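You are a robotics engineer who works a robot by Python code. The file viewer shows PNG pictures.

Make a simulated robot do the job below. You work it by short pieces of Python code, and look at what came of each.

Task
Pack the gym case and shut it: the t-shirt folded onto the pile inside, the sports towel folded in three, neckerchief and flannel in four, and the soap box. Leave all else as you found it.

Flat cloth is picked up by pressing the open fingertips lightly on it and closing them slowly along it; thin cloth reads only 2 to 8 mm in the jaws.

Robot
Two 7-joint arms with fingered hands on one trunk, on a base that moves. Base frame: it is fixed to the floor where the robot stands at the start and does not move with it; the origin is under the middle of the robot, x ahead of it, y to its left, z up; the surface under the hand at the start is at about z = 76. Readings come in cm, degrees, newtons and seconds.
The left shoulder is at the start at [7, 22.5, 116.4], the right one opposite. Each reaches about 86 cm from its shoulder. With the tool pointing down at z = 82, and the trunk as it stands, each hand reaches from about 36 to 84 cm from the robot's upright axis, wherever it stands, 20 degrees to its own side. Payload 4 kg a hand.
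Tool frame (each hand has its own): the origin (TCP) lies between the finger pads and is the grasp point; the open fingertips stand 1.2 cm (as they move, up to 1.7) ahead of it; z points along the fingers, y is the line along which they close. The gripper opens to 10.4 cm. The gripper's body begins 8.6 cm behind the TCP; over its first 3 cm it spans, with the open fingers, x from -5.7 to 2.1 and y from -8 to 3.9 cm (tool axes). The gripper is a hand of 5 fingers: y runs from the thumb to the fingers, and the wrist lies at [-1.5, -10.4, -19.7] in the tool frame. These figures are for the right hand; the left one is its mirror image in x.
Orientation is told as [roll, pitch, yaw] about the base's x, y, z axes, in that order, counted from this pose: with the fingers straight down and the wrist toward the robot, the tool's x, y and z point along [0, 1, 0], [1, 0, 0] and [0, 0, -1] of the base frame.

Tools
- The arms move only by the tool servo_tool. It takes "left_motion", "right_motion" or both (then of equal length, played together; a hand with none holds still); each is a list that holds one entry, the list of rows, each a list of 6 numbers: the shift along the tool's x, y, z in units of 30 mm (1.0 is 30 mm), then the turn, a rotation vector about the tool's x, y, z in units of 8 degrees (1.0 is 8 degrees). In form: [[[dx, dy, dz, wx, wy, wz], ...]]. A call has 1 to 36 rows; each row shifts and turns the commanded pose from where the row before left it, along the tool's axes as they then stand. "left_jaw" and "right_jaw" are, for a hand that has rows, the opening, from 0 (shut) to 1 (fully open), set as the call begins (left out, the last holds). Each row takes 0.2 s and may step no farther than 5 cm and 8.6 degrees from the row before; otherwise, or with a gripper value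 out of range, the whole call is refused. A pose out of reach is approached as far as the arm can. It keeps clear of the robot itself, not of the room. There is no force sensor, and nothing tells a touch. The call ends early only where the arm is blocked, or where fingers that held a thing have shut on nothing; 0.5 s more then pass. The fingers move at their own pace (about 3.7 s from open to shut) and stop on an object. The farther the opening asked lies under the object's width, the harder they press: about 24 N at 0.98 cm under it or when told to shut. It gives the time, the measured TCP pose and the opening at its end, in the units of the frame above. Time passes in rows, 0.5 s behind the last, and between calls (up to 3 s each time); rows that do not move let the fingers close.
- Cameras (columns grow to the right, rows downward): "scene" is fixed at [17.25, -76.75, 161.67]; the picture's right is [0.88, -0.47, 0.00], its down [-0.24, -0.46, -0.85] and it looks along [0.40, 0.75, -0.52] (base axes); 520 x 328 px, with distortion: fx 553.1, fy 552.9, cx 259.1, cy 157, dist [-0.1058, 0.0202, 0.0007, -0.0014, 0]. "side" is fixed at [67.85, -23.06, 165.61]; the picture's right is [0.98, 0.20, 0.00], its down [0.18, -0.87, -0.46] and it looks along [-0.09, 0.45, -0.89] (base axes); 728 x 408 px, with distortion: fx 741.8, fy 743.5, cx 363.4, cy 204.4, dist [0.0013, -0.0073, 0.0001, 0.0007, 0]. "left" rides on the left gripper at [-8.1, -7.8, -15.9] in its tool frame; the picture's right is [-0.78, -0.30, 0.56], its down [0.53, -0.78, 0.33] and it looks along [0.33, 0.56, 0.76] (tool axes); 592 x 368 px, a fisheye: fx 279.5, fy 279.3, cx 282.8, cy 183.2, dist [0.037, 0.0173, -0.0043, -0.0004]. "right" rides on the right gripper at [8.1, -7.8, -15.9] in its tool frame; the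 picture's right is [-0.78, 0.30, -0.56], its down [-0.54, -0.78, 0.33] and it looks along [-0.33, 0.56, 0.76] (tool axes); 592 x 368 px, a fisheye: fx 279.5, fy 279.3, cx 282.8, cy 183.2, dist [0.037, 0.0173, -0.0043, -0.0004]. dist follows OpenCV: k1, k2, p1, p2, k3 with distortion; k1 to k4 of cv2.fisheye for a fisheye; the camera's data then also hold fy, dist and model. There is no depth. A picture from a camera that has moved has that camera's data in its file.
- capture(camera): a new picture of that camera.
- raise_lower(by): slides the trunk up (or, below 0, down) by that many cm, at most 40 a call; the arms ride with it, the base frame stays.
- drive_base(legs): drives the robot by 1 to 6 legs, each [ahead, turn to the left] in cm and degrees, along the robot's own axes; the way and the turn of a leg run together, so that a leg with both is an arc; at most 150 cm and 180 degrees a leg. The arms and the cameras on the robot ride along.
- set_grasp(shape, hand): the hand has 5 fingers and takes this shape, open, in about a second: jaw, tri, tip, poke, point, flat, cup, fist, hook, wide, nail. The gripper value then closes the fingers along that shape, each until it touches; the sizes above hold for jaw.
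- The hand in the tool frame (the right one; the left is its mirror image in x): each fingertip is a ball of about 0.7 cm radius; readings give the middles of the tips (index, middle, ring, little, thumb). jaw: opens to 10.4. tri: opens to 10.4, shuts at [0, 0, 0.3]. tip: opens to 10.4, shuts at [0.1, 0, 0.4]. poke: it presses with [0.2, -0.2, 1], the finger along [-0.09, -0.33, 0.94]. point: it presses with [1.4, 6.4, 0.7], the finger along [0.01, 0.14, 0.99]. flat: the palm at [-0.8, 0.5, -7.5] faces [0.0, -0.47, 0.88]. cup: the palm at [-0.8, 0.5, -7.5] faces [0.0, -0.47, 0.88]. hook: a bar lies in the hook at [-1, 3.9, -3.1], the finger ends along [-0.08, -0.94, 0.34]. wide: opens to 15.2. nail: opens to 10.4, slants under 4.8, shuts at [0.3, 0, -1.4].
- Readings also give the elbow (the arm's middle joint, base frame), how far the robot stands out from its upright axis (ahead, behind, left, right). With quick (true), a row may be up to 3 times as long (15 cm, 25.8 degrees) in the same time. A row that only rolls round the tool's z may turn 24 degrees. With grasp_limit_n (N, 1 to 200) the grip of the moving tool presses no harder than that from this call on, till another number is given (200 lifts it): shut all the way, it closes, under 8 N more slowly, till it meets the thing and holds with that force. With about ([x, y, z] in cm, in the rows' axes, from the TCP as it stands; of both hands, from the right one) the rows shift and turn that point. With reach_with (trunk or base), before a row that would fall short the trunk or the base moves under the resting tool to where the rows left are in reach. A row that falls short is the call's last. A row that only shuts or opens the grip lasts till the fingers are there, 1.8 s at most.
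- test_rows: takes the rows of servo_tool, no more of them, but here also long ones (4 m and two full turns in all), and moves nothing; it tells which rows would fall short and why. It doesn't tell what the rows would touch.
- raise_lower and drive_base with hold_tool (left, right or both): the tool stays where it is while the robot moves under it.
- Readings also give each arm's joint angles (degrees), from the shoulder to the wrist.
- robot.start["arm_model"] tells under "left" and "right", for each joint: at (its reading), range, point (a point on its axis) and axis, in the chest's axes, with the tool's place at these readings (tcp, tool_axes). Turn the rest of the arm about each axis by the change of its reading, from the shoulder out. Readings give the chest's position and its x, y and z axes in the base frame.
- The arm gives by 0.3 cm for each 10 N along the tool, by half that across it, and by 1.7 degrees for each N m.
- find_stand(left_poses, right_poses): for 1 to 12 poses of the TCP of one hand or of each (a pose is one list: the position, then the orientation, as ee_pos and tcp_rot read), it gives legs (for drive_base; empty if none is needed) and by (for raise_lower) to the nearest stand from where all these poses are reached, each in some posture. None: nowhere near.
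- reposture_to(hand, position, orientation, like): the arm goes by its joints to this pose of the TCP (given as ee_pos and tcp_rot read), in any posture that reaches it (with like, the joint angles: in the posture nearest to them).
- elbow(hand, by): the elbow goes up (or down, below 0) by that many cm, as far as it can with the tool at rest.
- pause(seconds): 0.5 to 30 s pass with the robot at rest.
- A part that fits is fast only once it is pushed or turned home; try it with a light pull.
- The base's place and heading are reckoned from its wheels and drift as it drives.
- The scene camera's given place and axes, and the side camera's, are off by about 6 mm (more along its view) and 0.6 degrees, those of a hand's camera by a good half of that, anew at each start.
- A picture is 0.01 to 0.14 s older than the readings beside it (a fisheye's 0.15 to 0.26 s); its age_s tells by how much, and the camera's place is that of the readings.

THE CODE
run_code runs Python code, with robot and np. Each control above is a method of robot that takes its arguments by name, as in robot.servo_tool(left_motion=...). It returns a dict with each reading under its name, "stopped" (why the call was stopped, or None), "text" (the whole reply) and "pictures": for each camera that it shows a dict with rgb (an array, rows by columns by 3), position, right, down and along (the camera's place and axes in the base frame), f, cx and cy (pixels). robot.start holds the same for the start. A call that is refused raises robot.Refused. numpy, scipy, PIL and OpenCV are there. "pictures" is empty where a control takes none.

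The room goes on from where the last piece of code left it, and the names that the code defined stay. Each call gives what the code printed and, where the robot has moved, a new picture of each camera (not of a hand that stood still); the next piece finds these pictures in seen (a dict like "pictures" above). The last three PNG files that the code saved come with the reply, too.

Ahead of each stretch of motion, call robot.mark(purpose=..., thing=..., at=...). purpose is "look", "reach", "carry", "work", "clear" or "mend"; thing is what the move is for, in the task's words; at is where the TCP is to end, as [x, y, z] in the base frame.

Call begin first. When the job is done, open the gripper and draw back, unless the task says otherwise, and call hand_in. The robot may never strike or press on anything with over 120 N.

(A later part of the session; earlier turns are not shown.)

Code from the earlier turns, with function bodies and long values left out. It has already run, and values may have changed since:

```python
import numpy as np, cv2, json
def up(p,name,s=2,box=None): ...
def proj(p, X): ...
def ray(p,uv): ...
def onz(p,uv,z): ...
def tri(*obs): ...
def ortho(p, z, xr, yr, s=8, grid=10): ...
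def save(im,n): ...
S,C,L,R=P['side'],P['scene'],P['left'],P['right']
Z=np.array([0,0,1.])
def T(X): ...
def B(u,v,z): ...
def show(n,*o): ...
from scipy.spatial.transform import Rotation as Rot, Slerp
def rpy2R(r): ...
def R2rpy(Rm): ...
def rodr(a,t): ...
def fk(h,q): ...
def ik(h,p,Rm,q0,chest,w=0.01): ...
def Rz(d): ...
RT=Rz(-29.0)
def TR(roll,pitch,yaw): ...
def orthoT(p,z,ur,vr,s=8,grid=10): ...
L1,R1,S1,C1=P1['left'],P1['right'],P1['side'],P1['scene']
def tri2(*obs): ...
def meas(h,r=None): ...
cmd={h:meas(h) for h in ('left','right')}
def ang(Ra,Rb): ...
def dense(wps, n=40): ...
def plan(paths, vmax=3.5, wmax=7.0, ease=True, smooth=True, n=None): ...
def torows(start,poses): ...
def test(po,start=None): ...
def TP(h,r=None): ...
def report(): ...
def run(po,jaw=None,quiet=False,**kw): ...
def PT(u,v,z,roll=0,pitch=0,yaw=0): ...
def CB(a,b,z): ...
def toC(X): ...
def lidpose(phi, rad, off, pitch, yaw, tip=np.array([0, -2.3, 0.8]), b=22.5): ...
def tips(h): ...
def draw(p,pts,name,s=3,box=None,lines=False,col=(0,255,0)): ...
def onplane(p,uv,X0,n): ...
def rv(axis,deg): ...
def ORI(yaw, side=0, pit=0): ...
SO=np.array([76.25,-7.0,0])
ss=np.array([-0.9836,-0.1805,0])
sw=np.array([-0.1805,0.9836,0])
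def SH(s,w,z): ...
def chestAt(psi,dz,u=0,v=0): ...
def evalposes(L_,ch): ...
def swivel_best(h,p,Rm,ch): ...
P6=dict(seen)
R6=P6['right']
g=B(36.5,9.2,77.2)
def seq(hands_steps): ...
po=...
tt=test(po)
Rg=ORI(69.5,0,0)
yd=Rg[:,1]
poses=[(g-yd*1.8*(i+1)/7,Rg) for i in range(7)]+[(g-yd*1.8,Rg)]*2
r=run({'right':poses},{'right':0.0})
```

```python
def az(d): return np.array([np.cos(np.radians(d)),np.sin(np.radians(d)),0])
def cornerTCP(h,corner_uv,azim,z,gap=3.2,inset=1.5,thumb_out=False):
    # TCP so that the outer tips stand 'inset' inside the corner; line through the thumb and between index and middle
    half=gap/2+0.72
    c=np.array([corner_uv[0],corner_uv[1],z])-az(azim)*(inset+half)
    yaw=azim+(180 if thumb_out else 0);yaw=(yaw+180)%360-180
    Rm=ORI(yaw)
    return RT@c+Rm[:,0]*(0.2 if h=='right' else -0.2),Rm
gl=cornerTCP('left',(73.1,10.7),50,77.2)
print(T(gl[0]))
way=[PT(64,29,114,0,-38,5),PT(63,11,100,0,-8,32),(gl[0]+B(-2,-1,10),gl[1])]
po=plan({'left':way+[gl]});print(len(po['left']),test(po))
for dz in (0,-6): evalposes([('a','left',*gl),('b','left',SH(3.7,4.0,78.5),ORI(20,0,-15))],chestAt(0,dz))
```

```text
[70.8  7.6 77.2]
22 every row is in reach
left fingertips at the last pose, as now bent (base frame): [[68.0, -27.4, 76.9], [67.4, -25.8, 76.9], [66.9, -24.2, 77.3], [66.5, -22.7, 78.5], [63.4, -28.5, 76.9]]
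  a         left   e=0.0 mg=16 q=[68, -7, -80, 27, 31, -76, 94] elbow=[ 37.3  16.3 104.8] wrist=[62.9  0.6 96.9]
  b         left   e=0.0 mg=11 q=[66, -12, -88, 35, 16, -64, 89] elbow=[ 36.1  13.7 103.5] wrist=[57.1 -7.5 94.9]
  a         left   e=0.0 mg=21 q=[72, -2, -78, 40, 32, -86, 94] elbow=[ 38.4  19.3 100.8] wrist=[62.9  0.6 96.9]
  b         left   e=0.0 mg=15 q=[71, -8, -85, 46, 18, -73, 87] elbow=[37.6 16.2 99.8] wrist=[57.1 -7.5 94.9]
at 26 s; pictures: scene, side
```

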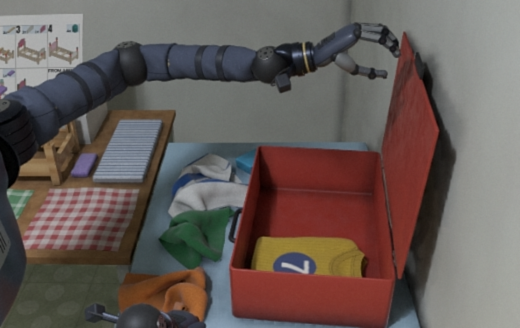

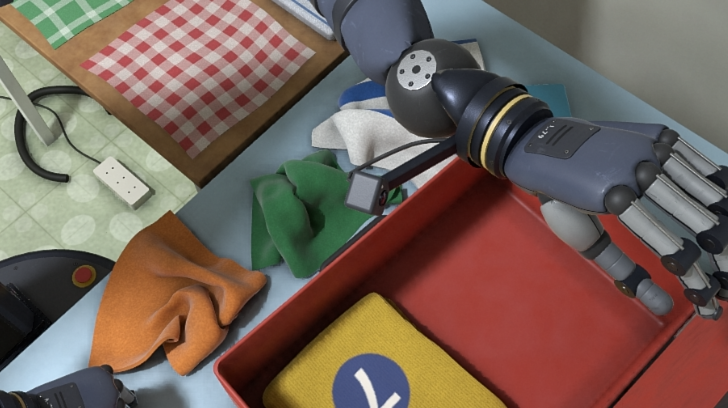

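```python
robot.mark(purpose="reach",thing="t-shirt, left hem corner",at=gl[0].round(1).tolist())
r=run(plan({'left':way},vmax=3.6,wmax=7))
P7=dict(left=robot.capture(camera='left')['pictures']['left'])
save(orthoT(P7['left'],76.3,(55,85),(-10,25),25,5),'a.png')
```

```text
left [68.7  6.6 87.3] [-0.   0.2 49.8] gap 3.14 err [-0.07 -0.02  0.08] 0.3 q [88.2, 1.5, -107.8, 52.2, 63.2, -83.6, 106.8] elbow [ 40.1  21.3 114.8]
right [35.9  7.6 77.5] [-0.2 -0.1 69.7] gap 0.0 err [0.05 0.11 0.29] 0.3 q [51.4, 23.1, -87.1, 113.6, 39.0, -57.6, 22.5] elbow [ 31.2 -33.7  97.1]
t 30.7 stopped None chest [-0.02, 0.02, 116.46]
at 31 s; pictures: scene, left, side, a.png
```

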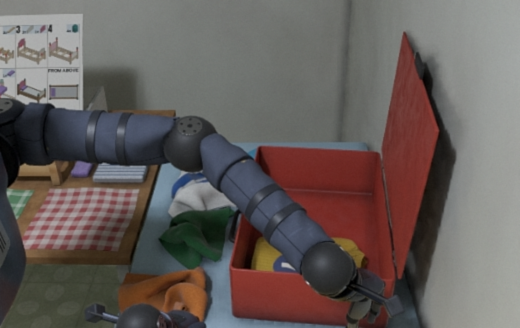

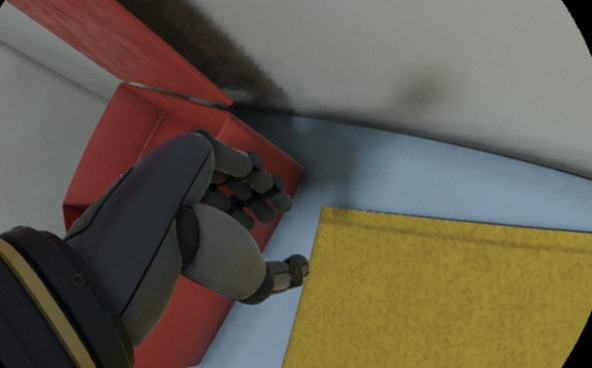

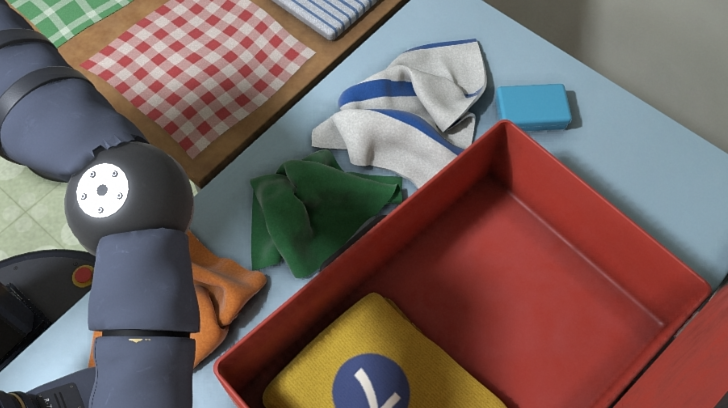

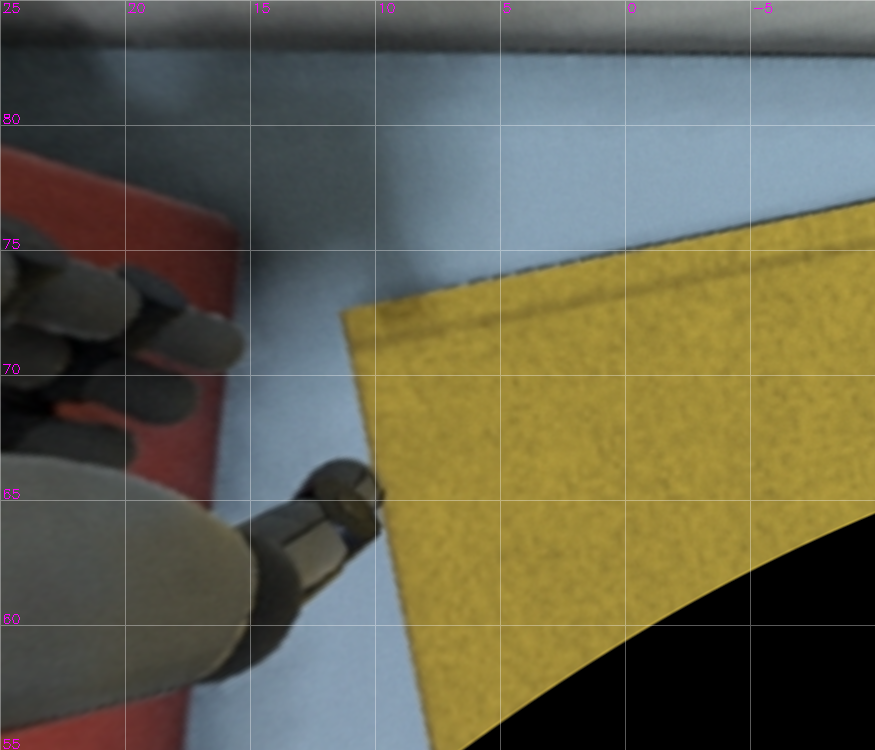

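```python
gl=cornerTCP('left',(72.7,11.0),51,77.15,gap=3.15,inset=1.6)
robot.mark(purpose="reach",thing="t-shirt, left hem corner",at=gl[0].round(1).tolist())
po=seq([({'left':[(gl[0]+Z*3+B(-0.2,-0.1,0),gl[1]),(gl[0]+Z*0.9,gl[1])]},dict(vmax=2.0)),({'left':[gl]},dict(vmax=0.35,ease=False))])
r=run(po)
print(r['left_fingertips'],[T(t) for t in tips('left')])
up(robot.capture(camera='left')['pictures']['left'],'a.png',5,(170,120,400,340))
```

```text
left [70.4  7.8 77.4] [-0.1 -0.1 50.9] gap 3.17 err [-0.   -0.08  0.24] 0.2 q [72.5, -5.3, -95.9, 30.9, 46.0, -75.8, 99.8] elbow [ 38.2  17.4 106.4]
right [35.9  7.6 77.5] [-0.2 -0.1 69.7] gap 0.0 err [0.05 0.08 0.29] 0.3 q [51.5, 23.1, -87.1, 113.6, 39.1, -57.6, 22.6] elbow [ 31.4 -33.7  97.1]
t 32.8 stopped None chest [-0.04, 0.0, 116.38]
[[-0.6, 2.27, 0.46], [1.16, 2.35, 0.42], [2.71, 2.39, 0.04], [4.27, 2.61, -1.15], [-0.07, -2.37, 0.33]] [array([72.3,  9.1, 76.9]), array([71. , 10.3, 77. ]), array([69.8, 11.3, 77.3]), array([68.7, 12.5, 78.5]), array([69. ,  5.9, 77.1])]
at 33 s; pictures: scene, left, side, a.png
```

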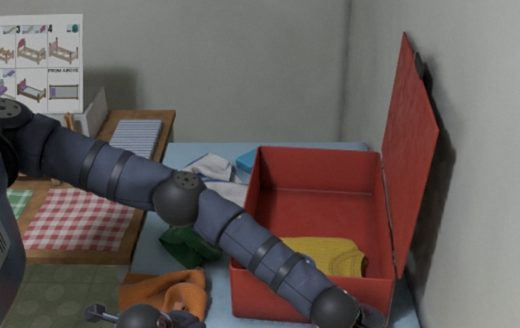

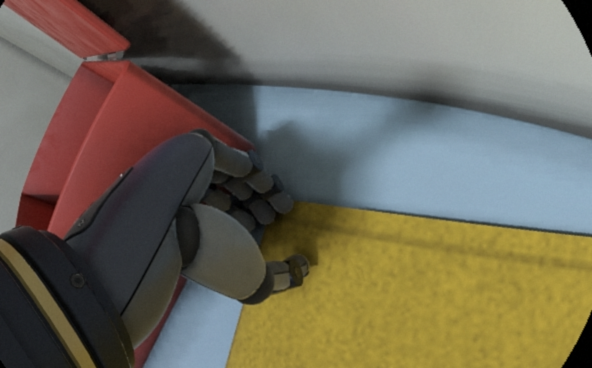

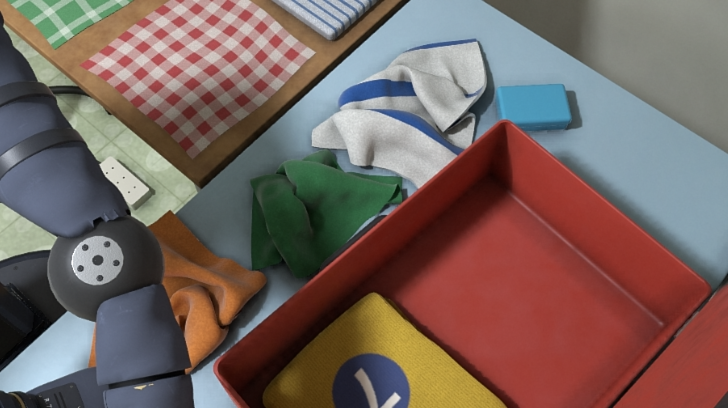

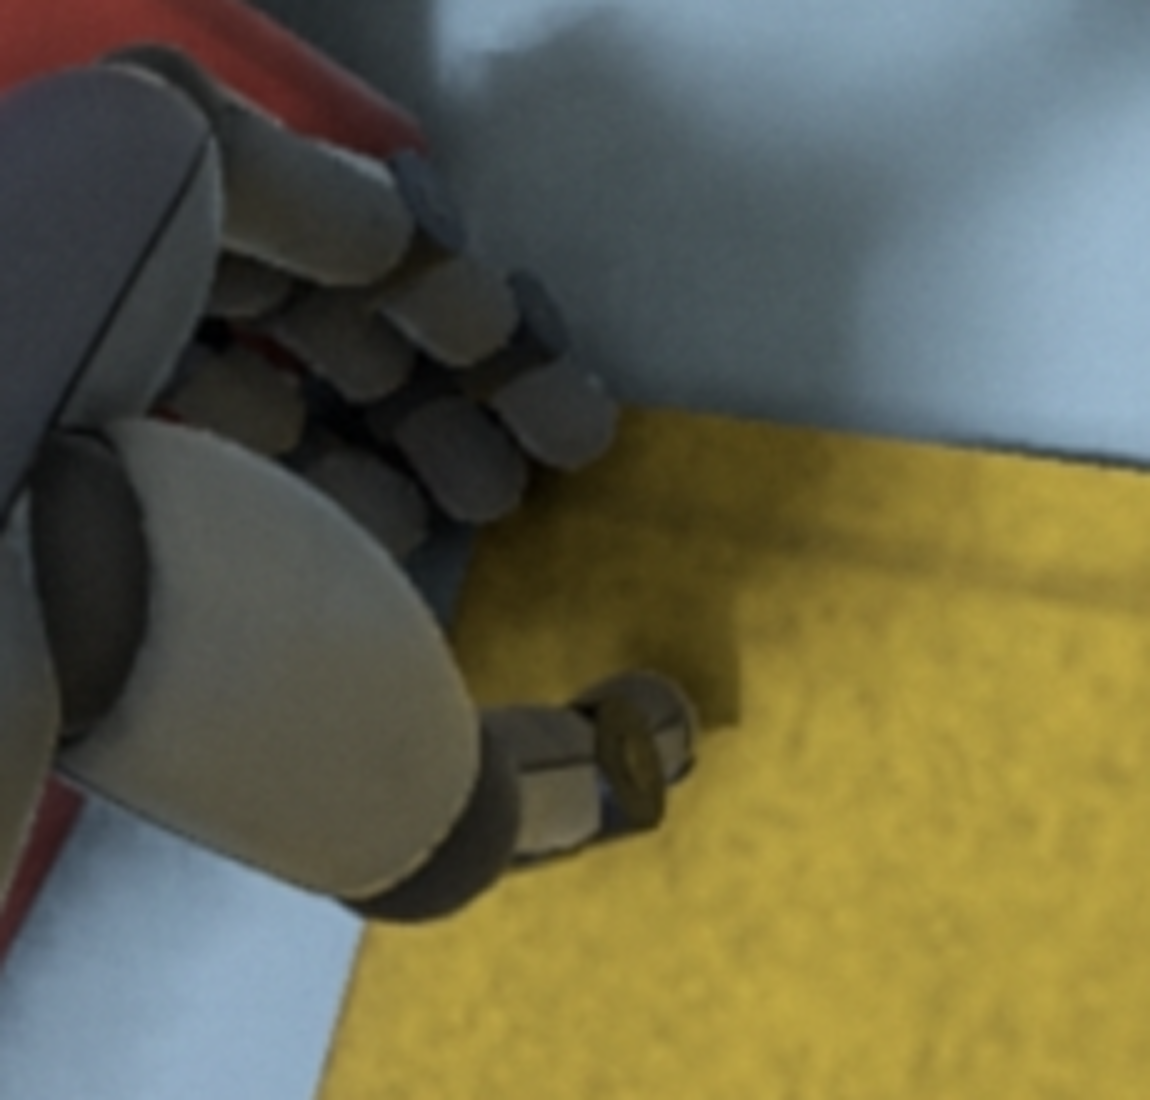

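```python
def pinch(hands,shift,n=6,extra=2):
    po={}
    for h in hands:
        p,Rm=cmd[h];yd=Rm[:,1].copy();yd[2]=0
        sh=shift[h] if isinstance(shift,dict) else shift
        po[h]=[(p-yd*sh*(i+1)/n,Rm) for i in range(n)]+[(p-yd*sh,Rm)]*extra
    return run(po,{h:0.0 for h in hands})
robot.mark(purpose="work",thing="t-shirt, pinch the hem corner",at=cmd['left'][0].round(1).tolist())
r=pinch(['left'],1.3)
print(r['left_fingertips'])
def toS(X): d=RT.T@np.array(X)-SO;return np.array([d@ss,d@sw,d[2]]).round(1)
def foldpath(a,b,H,N,ex=1.45):
    # a,b: (pos,R); arch of height H over the chord
    th=np.linspace(0,np.pi,400);c=np.cos(th);s=np.sin(th);rr=(np.abs(c)**ex+s**ex)**(-1/ex)
    x=(1-rr*c)/2;z=rr*s
    l=np.r_[0,np.cumsum(np.hypot(np.diff(x)*2,np.diff(z)))];l/=l[-1]
    t=np.arange(1,N+1)/N;t=t-0.5*np.sin(2*np.pi*t)/(2*np.pi)
    X=np.interp(t,l,x);Zz=np.interp(t,l,z)
    sl=Slerp([0,1],Rot.from_matrix([a[1],b[1]]))
    return [(a[0]+(b[0]-a[0])*xx+Z*H*zz,sl(np.clip(tt,0,1)).as_matrix()) for xx,zz,tt in zip(X,Zz,t)]
print(toS(cmd['left'][0]),toS(cmd['right'][0]))
eR=(SH(37.2,-2.3,78.3),ORI(98,0,-15));eL=(SH(4.1,4.5,78.2),ORI(45,8,-12))
F1={'right':foldpath(cmd['right'],eR,10.8,20),'left':foldpath(cmd['left'],eL,4.8,20)}
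tt=test(F1);print(tt)
if 'fall short' not in tt:
    robot.mark(purpose="work",thing="t-shirt, fold the left side in",at=eR[0].round(1).tolist())
    r=run({h:F1[h][:9] for h in F1})
```

```text
left [69.6  6.8 77.4] [-0.1 -0.1 50.9] gap 0.0 err [-0.02 -0.04  0.24] 0.2 q [72.4, -4.9, -96.0, 34.0, 45.5, -77.6, 101.8] elbow [ 38.2  17.5 106.3]
right [35.9  7.6 77.5] [-0.2 -0.1 69.7] gap 0.0 err [0.04 0.09 0.29] 0.3 q [51.5, 23.1, -87.1, 113.6, 39.1, -57.6, 22.6] elbow [ 31.4 -33.7  97.1]
t 34.9 stopped None chest [-0.06, 0.02, 116.38]
[[-0.81, 0.38, 0.56], [0.9, 0.23, 0.38], [2.76, 0.01, 0.14], [4.25, 0.18, -1.17], [-0.07, -0.85, 0.4]]
[ 4.1 14.8 77.2] [37.1 21.6 77.2]
left hand would fall short: row 10, 11, 12, 13, 14, 15, 16, 17, 18, 19, 20 (row 10: the arm is stretched; short by 0.6 cm and 1.0 degrees; no clear posture reaches the last pose from here; it does with the base 10.0 cm ahead and 0.0 to the left and the trunk moved by -15.0; with reach_with the robot looks for a place from which the rows are in reach)
left fingertips at the last pose, as now bent (base frame): [[61.5, -38.1, 77.7], [60.9, -36.6, 78.0], [60.1, -34.8, 78.5], [59.6, -33.6, 80.0], [60.1, -37.7, 77.7]]
right fingertips at the last pose, as now bent (base frame): [[26.9, -32.7, 78.0], [28.3, -33.4, 78.0], [29.9, -34.4, 78.3], [31.2, -35.2, 79.6], [26.9, -34.1, 77.8]]
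at 35 s; pictures: scene, left, side
```

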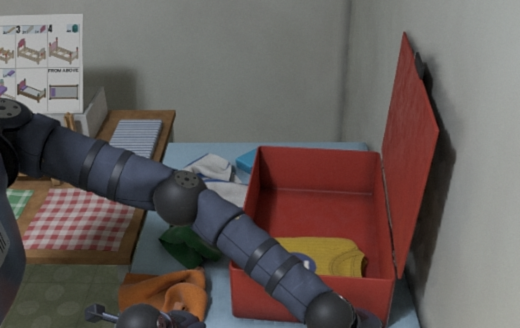

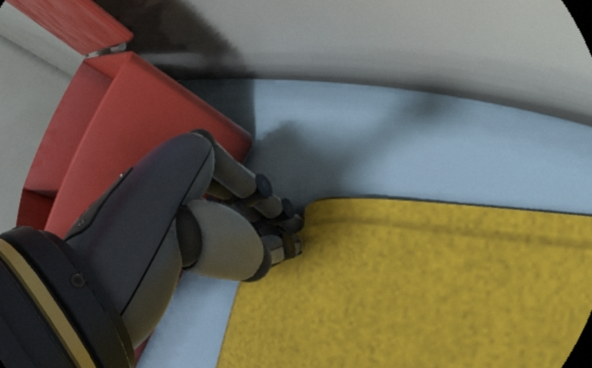

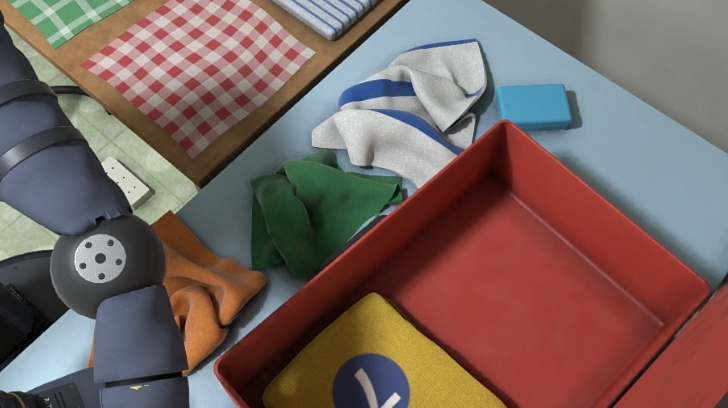

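```python
eL=(SH(4.1,4.5,78.2),ORI(-8,0,-15))
F1={'right':foldpath(cmd['right'],eR,10.8,20),'left':foldpath(cmd['left'],eL,4.8,20)}
ex={'right':F1['right']+[(eR[0]-RT@sw*6,eR[1])],'left':F1['left']+[(eL[0]-RT@sw*6,eL[1])]}
tt=test(ex);print(tt)
if 'fall short' not in tt:
    robot.mark(purpose="work",thing="t-shirt, fold the left side in",at=eR[0].round(1).tolist())
    r=run({h:F1[h][:10] for h in F1})
```

```text
every row is in reach
left fingertips at the last pose, as now bent (base frame): [[58.9, -44.2, 77.8], [59.6, -42.8, 77.9], [60.6, -41.0, 78.1], [61.4, -39.7, 79.4], [58.3, -42.9, 77.6]]
right fingertips at the last pose, as now bent (base frame): [[25.0, -38.4, 78.0], [26.4, -39.1, 78.0], [28.0, -40.1, 78.3], [29.3, -40.9, 79.6], [25.0, -39.8, 77.8]]
left [70.5  1.7 82.5] [-1.9 -7.4 21.8] gap 0.0 err [ 0.01 -0.06  0.05] 0.1 q [77.3, 3.8, -98.7, 57.7, 37.8, -69.4, 93.0] elbow [ 39.3  22.6 108.8]
right [38.  -4.3 88.6] [ 1.1 -7.6 83.6] gap 0.0 err [ 0.05 -0.11  0.02] 0.2 q [64.2, 49.8, -79.9, 124.7, 82.2, -47.8, -14.6] elbow [ 27.5 -46.5 106.7]
t 38.1 stopped None chest [0.04, -0.02, 116.33]
at 38 s; pictures: scene, right, left, side
```

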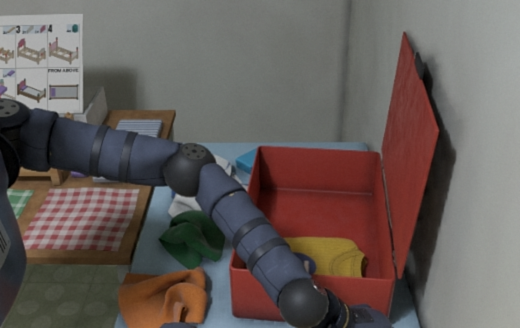

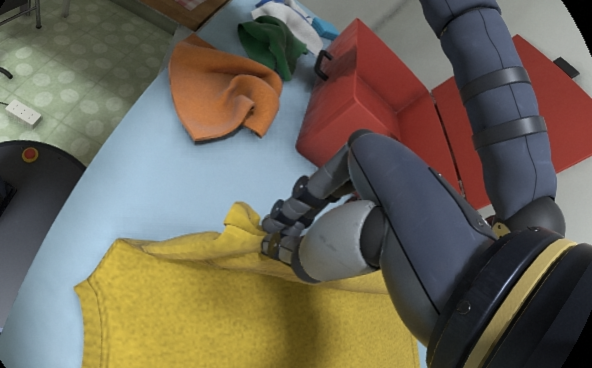

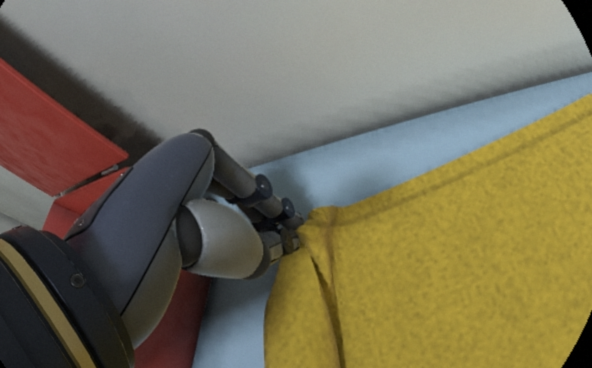

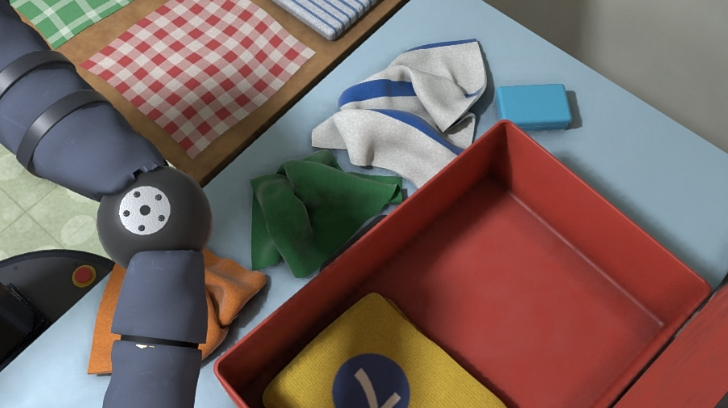

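```python
r=run({h:F1[h][10:] for h in F1})
def cap(*n): return {k:robot.capture(camera=k)['pictures'][k] for k in (n or ('left','right','side','scene'))}
P8=cap()
def both(Pp,name='a.png',z=76.5,ur=(20,85),vr=(-45,20),s=11,grid=5): save(np.hstack([orthoT(Pp['left'],z,ur,vr,s,grid),orthoT(Pp['right'],z,ur,vr,s,grid)]),name)
both(P8)
up(P8['left'],'b.png',2.5);up(P8['right'],'c.png',2.5)
```

```text
left [71.4 -3.4 78.2] [ -0.1 -15.2  -8. ] gap 0.0 err [ 0.02 -0.04  0.04] 0.2 q [73.5, 3.9, -105.0, 55.8, 26.8, -43.2, 83.0] elbow [ 38.6  22.7 106.5]
right [ 40.1 -16.   78.3] [  0.1 -14.8  98.1] gap 0.0 err [ 0.01 -0.05  0.03] 0.3 q [48.0, 58.9, -74.9, 101.9, 118.5, -52.3, -80.9] elbow [ 21.1 -49.8 104.3]
t 42.8 stopped None chest [-0.0, -0.02, 116.39]
at 43 s; pictures: scene, right, left, side, a.png, b.png, c.png
```

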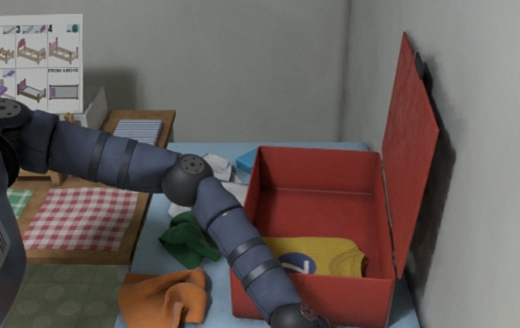

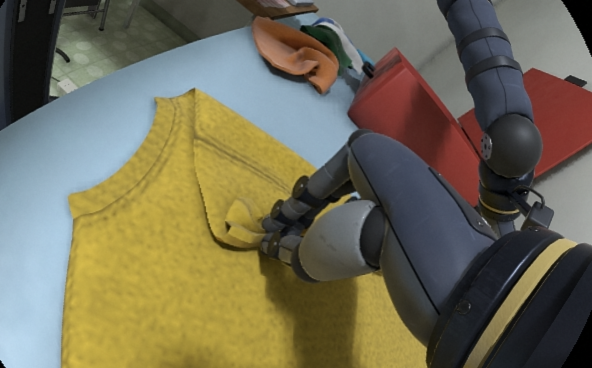

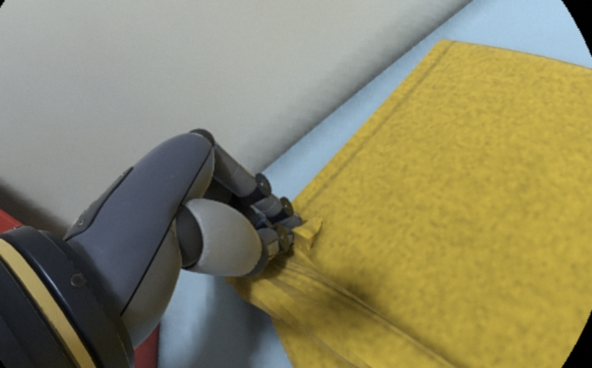

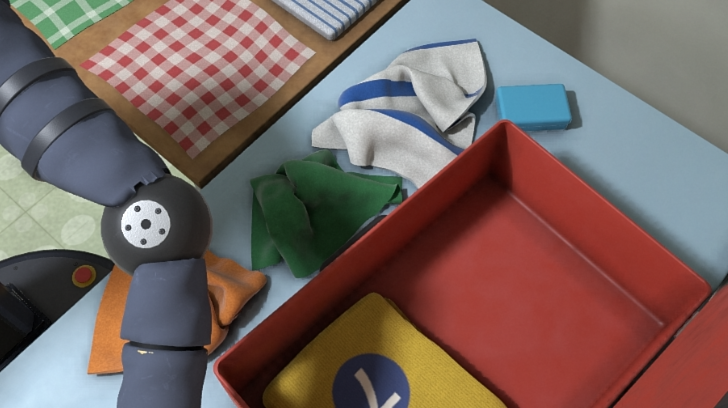

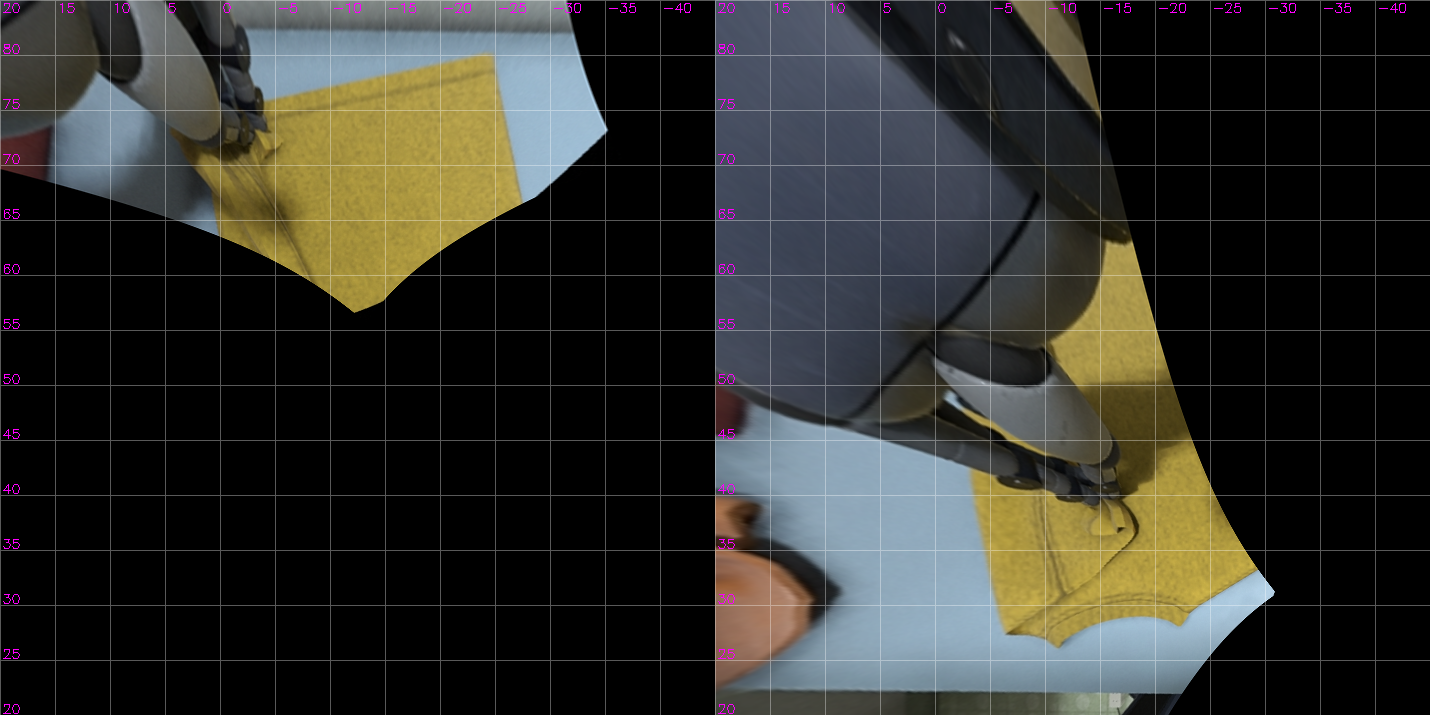

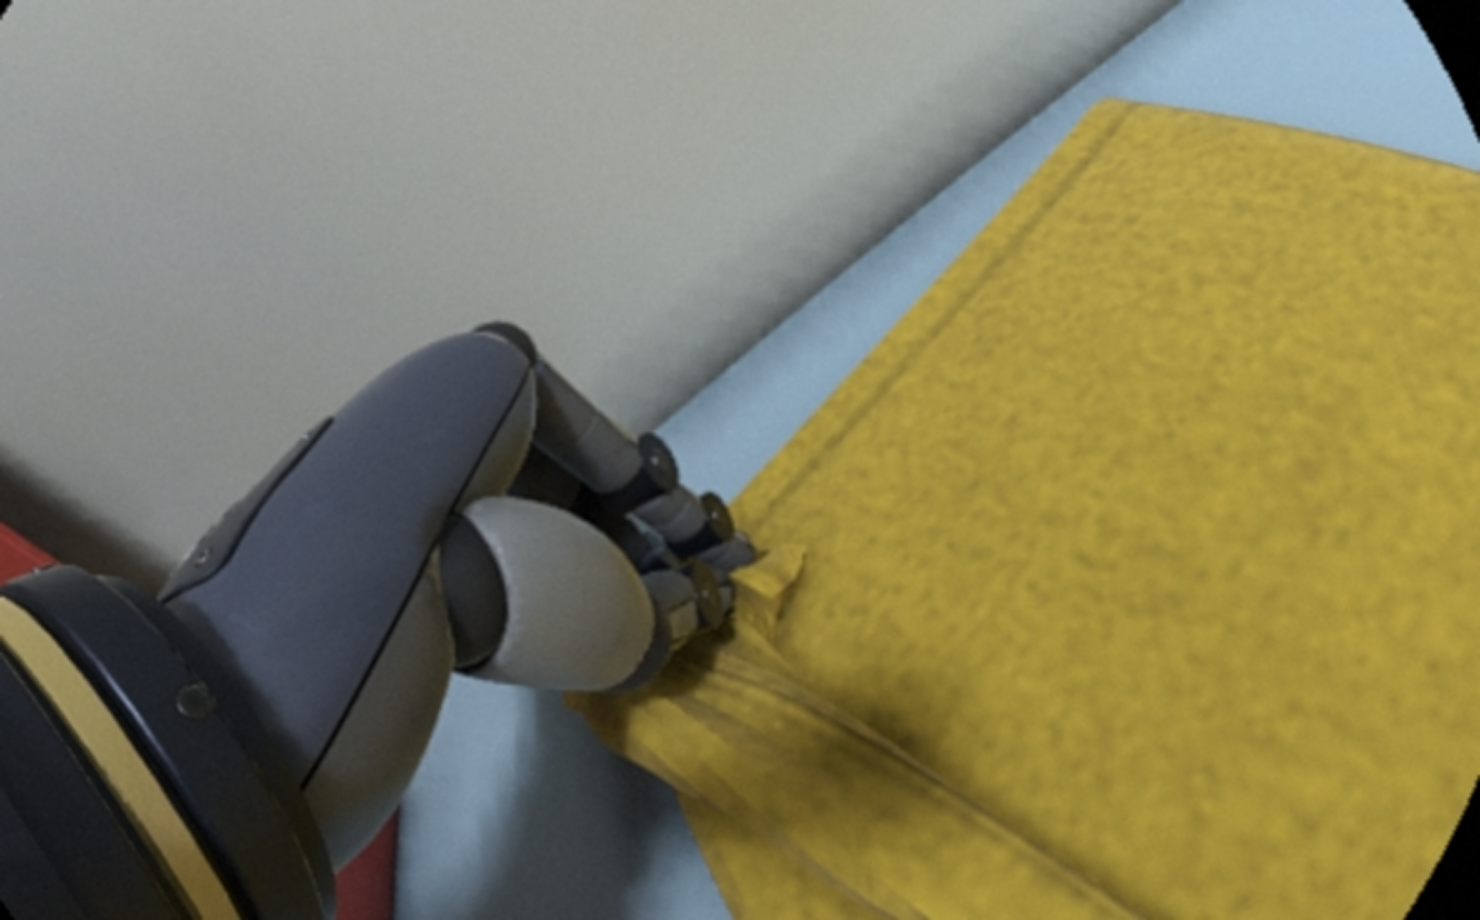

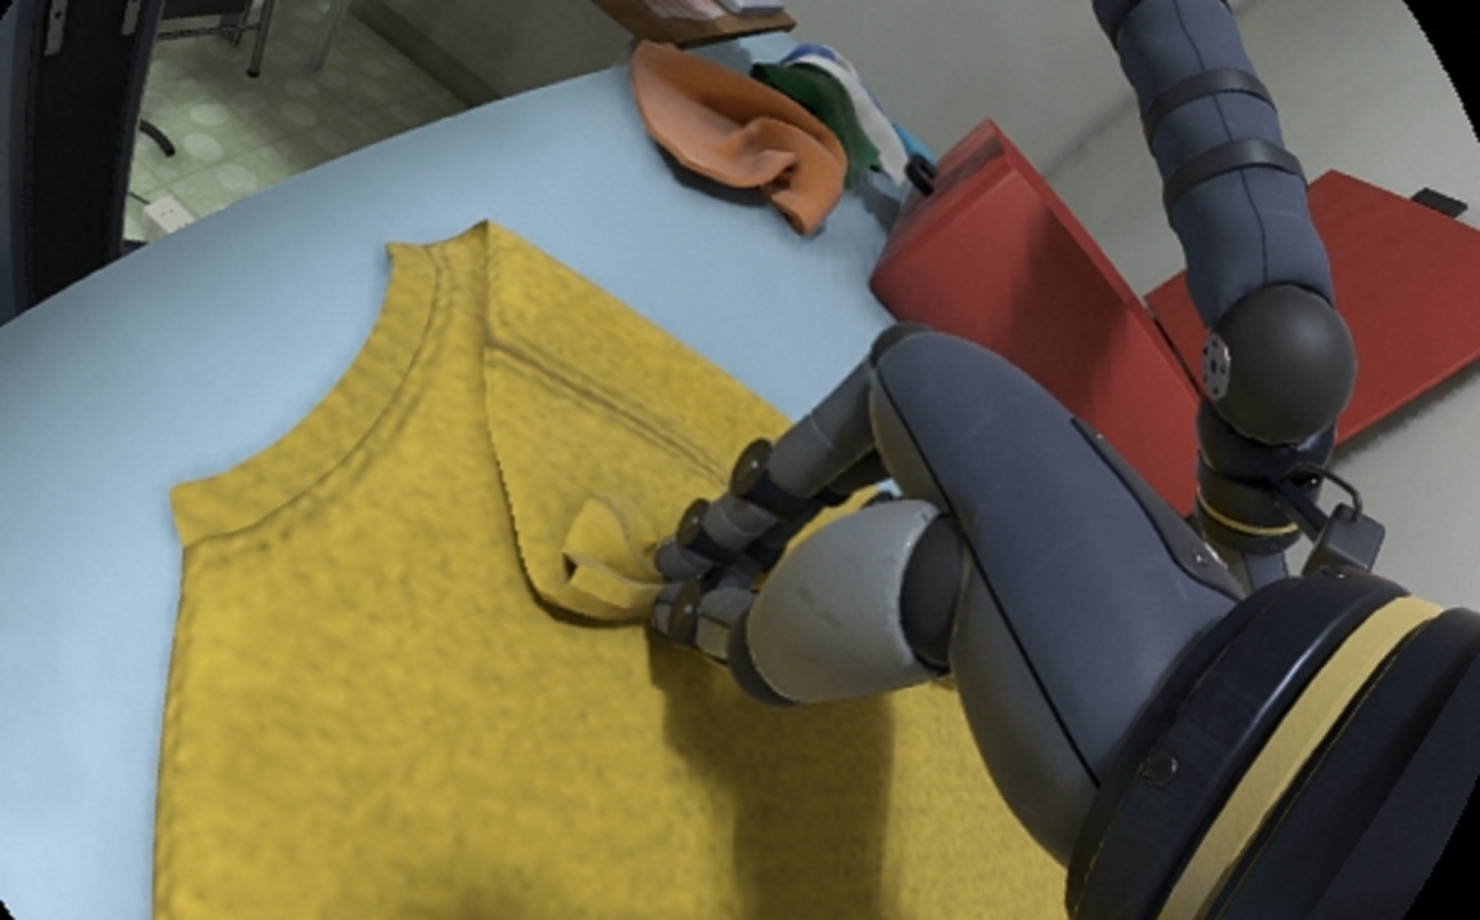

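```python
sW=RT@sw;sS=RT@ss
pR,RR=cmd['right'];pL,RL=cmd['left']
R2=ORI(98,0,0)
po={'right':[(pR-Z*0.1,RR),(pR-Z*0.15,RR)],'left':[(pL-Z*0.05,RL),(pL-Z*0.1,RL)]}
c0=dict(cmd)
for h in po: cmd[h]=po[h][-1]
p2=plan({'right':[(pR-sW*3-Z*0.3,ORI(98,0,-3)),(pR-sW*7.0-Z*0.2,R2),(pR-sW*9+Z*4,R2)],'left':[(pL-sW*2.5-Z*0.15,RL),(pL-sW*5.5,RL),(pL-sW*6.5+Z*4+sS*2,RL)]},vmax=1.2,ease=False)
cmd.update(c0)
for h in po: po[h]+=p2[h]
c0=dict(cmd)
for h in po: cmd[h]=po[h][-1]
p3=plan({'right':[(pR-sW*9+Z*14,ORI(90,0,0))],'left':[(pL-sW*3+Z*14+sS*9,ORI(-20,0,-8))]},vmax=3.0,ease=False)
cmd.update(c0)
for h in po: po[h]+=p3[h]
tt=test(po);print(len(po['left']),tt)
if 'fall short' not in tt:
    robot.mark(purpose="clear",thing="t-shirt, left side",at=po['right'][-1][0].round(1).tolist())
    r=run(po,{'left':0.28,'right':0.28})
    P9=cap();both(P9);up(P9['left'],'b.png',2.5);up(P9['right'],'c.png',2.5)
```

```text
17 every row is in reach
left fingertips at the last pose, as now bent (base frame): [[51.2, -38.5, 91.8], [52.1, -36.6, 91.9], [53.4, -35.7, 92.1], [54.6, -34.7, 93.4], [51.4, -37.3, 92.1]]
right fingertips at the last pose, as now bent (base frame): [[24.2, -41.2, 91.8], [25.4, -42.1, 91.9], [26.8, -43.4, 92.3], [28.2, -43.9, 93.6], [23.9, -42.7, 92.0]]
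left [63.1 -8.  92.2] [  0.   -8.2 -19.7] gap 2.98 err [ 0.04 -0.07 -0.03] 0.4 q [80.9, 10.9, -88.3, 82.1, 42.5, -62.9, 61.7] elbow [ 39.4  26.7 111.2]
right [ 41.7 -24.9  92.3] [-0.1  0.  90.3] gap 3.04 err [ 0.03 -0.02  0.02] 0.3 q [65.8, 72.1, -69.4, 113.0, 112.5, -68.0, -56.8] elbow [ 17.9 -53.4 112.1]
t 47.3 stopped None chest [0.03, -0.04, 116.33]
at 47 s; pictures: scene, right, left, side, a.png, b.png, c.png
```

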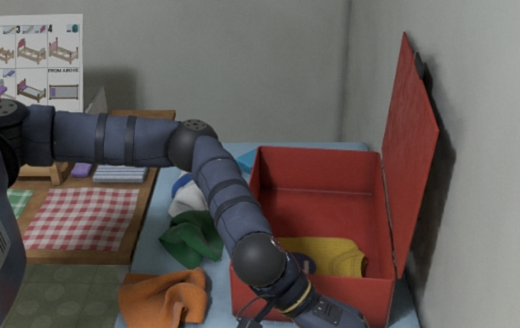

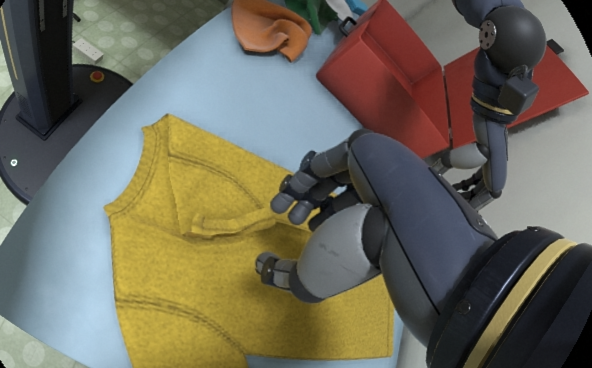

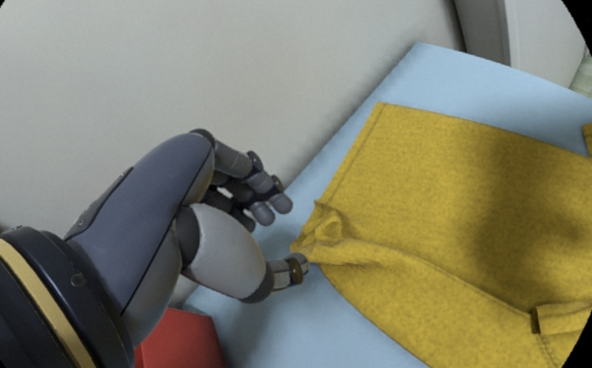

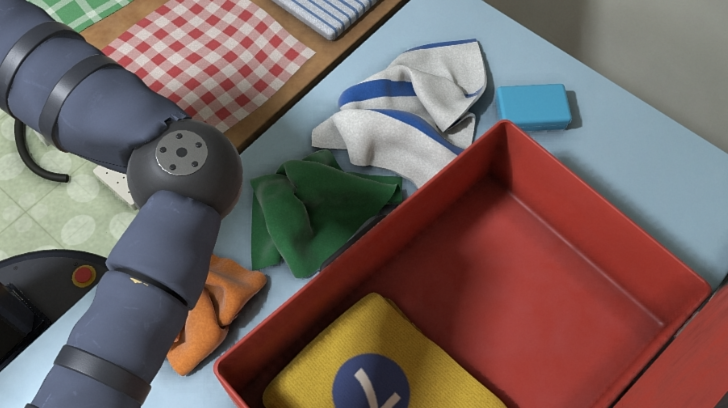

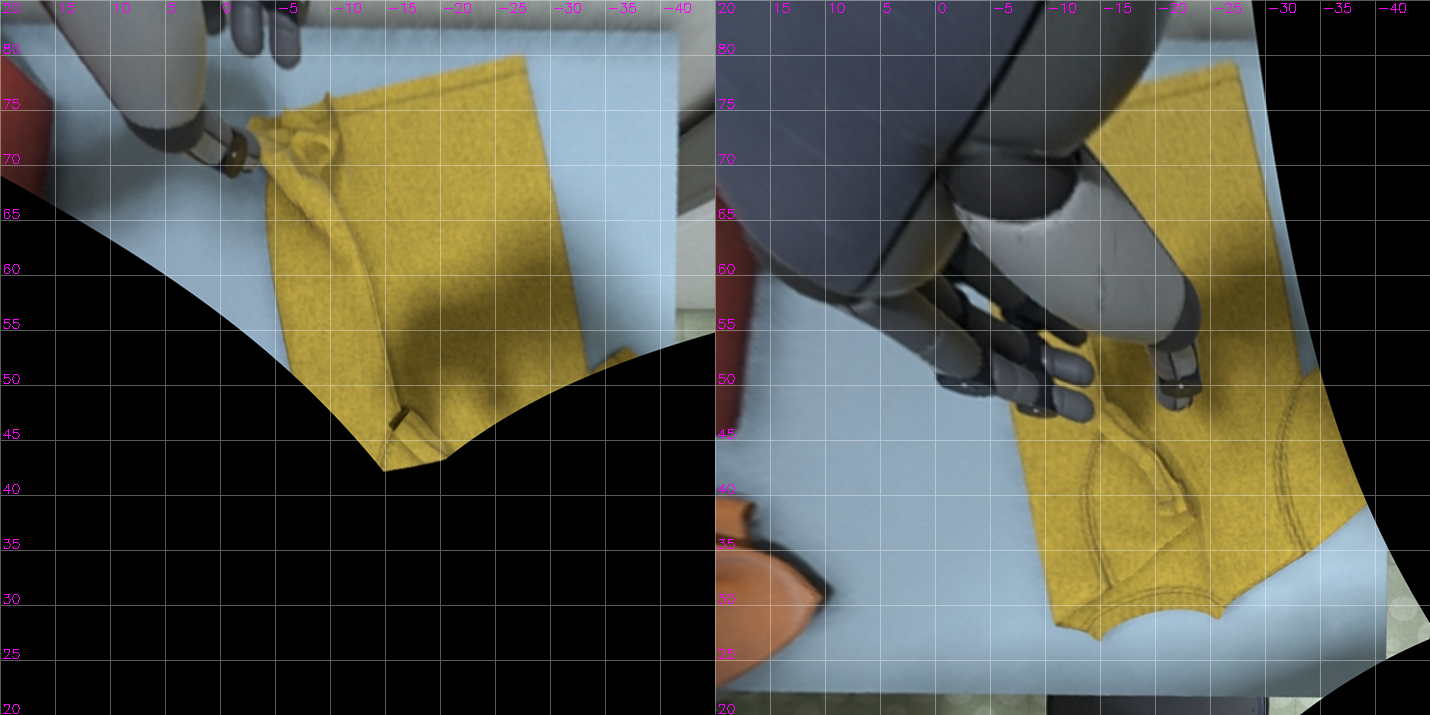

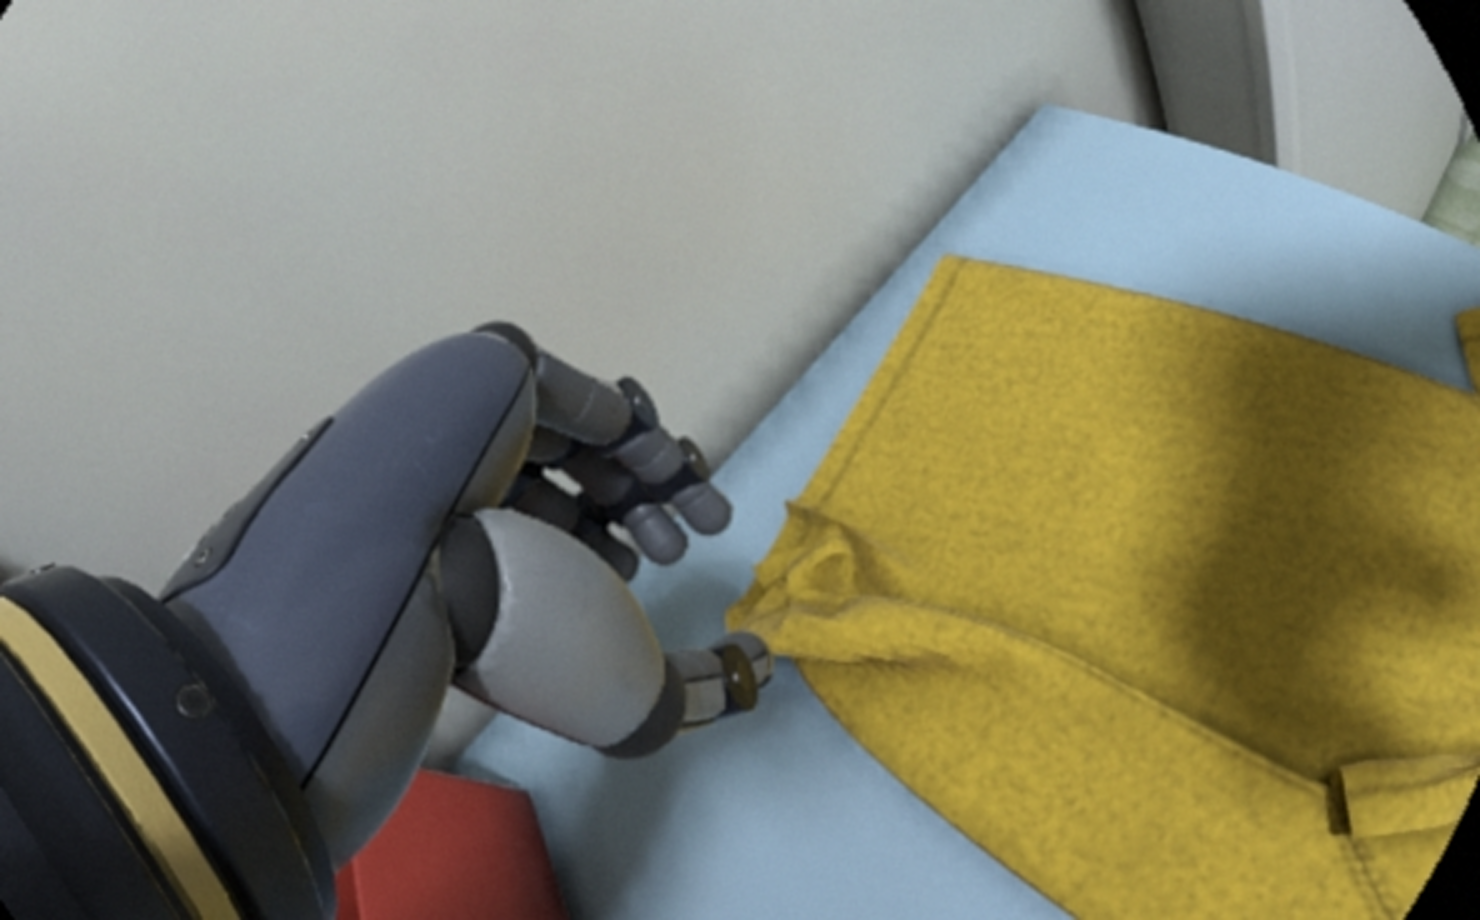

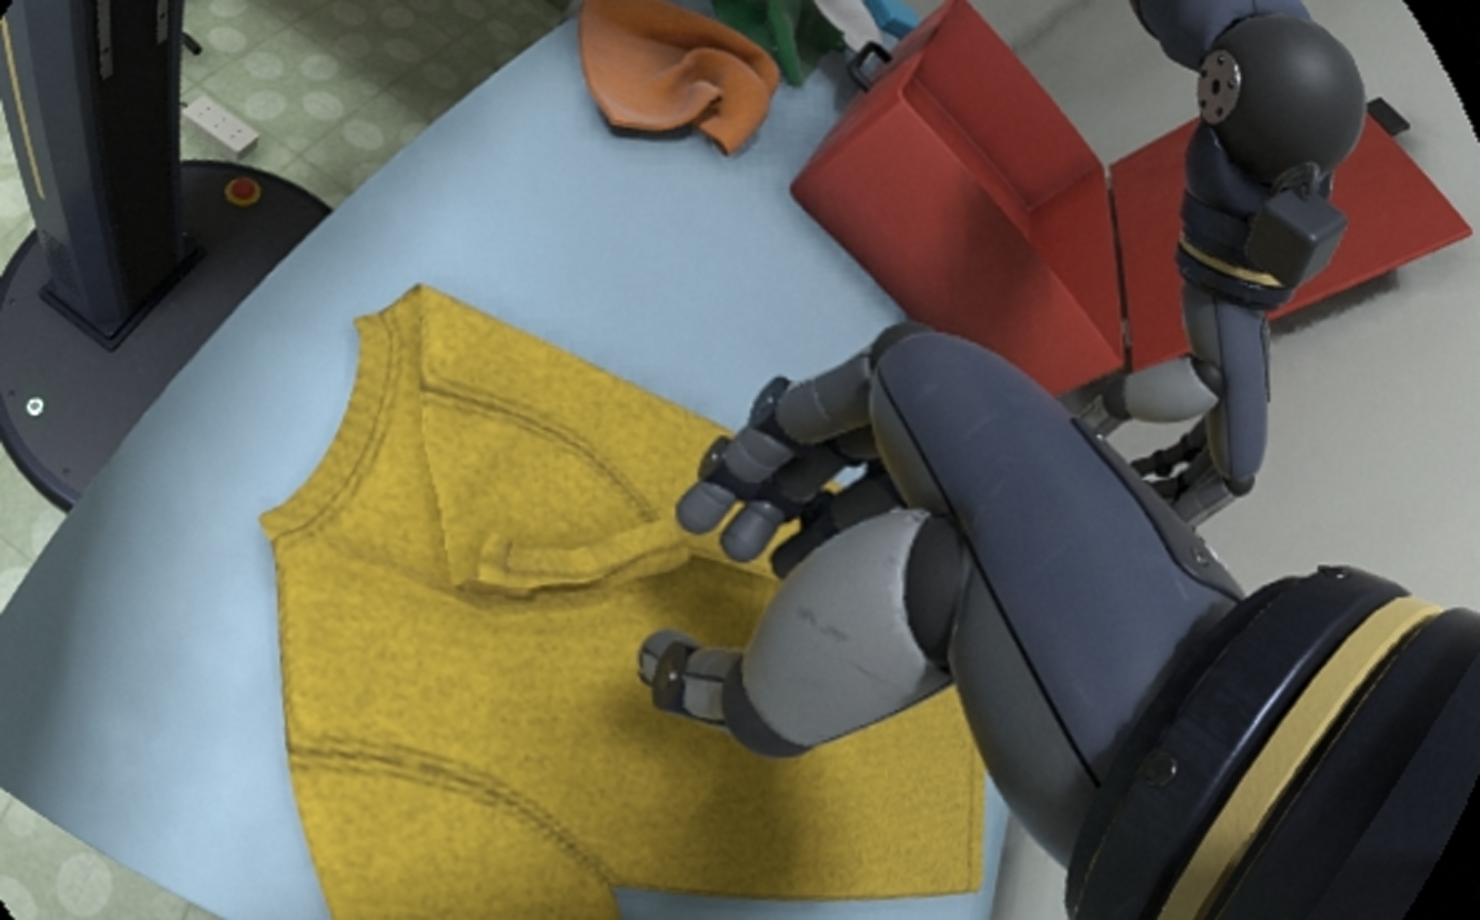

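```python
up(P9['left'],'a.png',8,(270,170,430,300))
save(orthoT(P9['left'],76.6,(55,82),(-22,5),36,5),'b.png')
up(P9['right'],'c.png',7,(150,160,330,280))
```

```text
at 47 s; pictures: a.png, b.png, c.png
```

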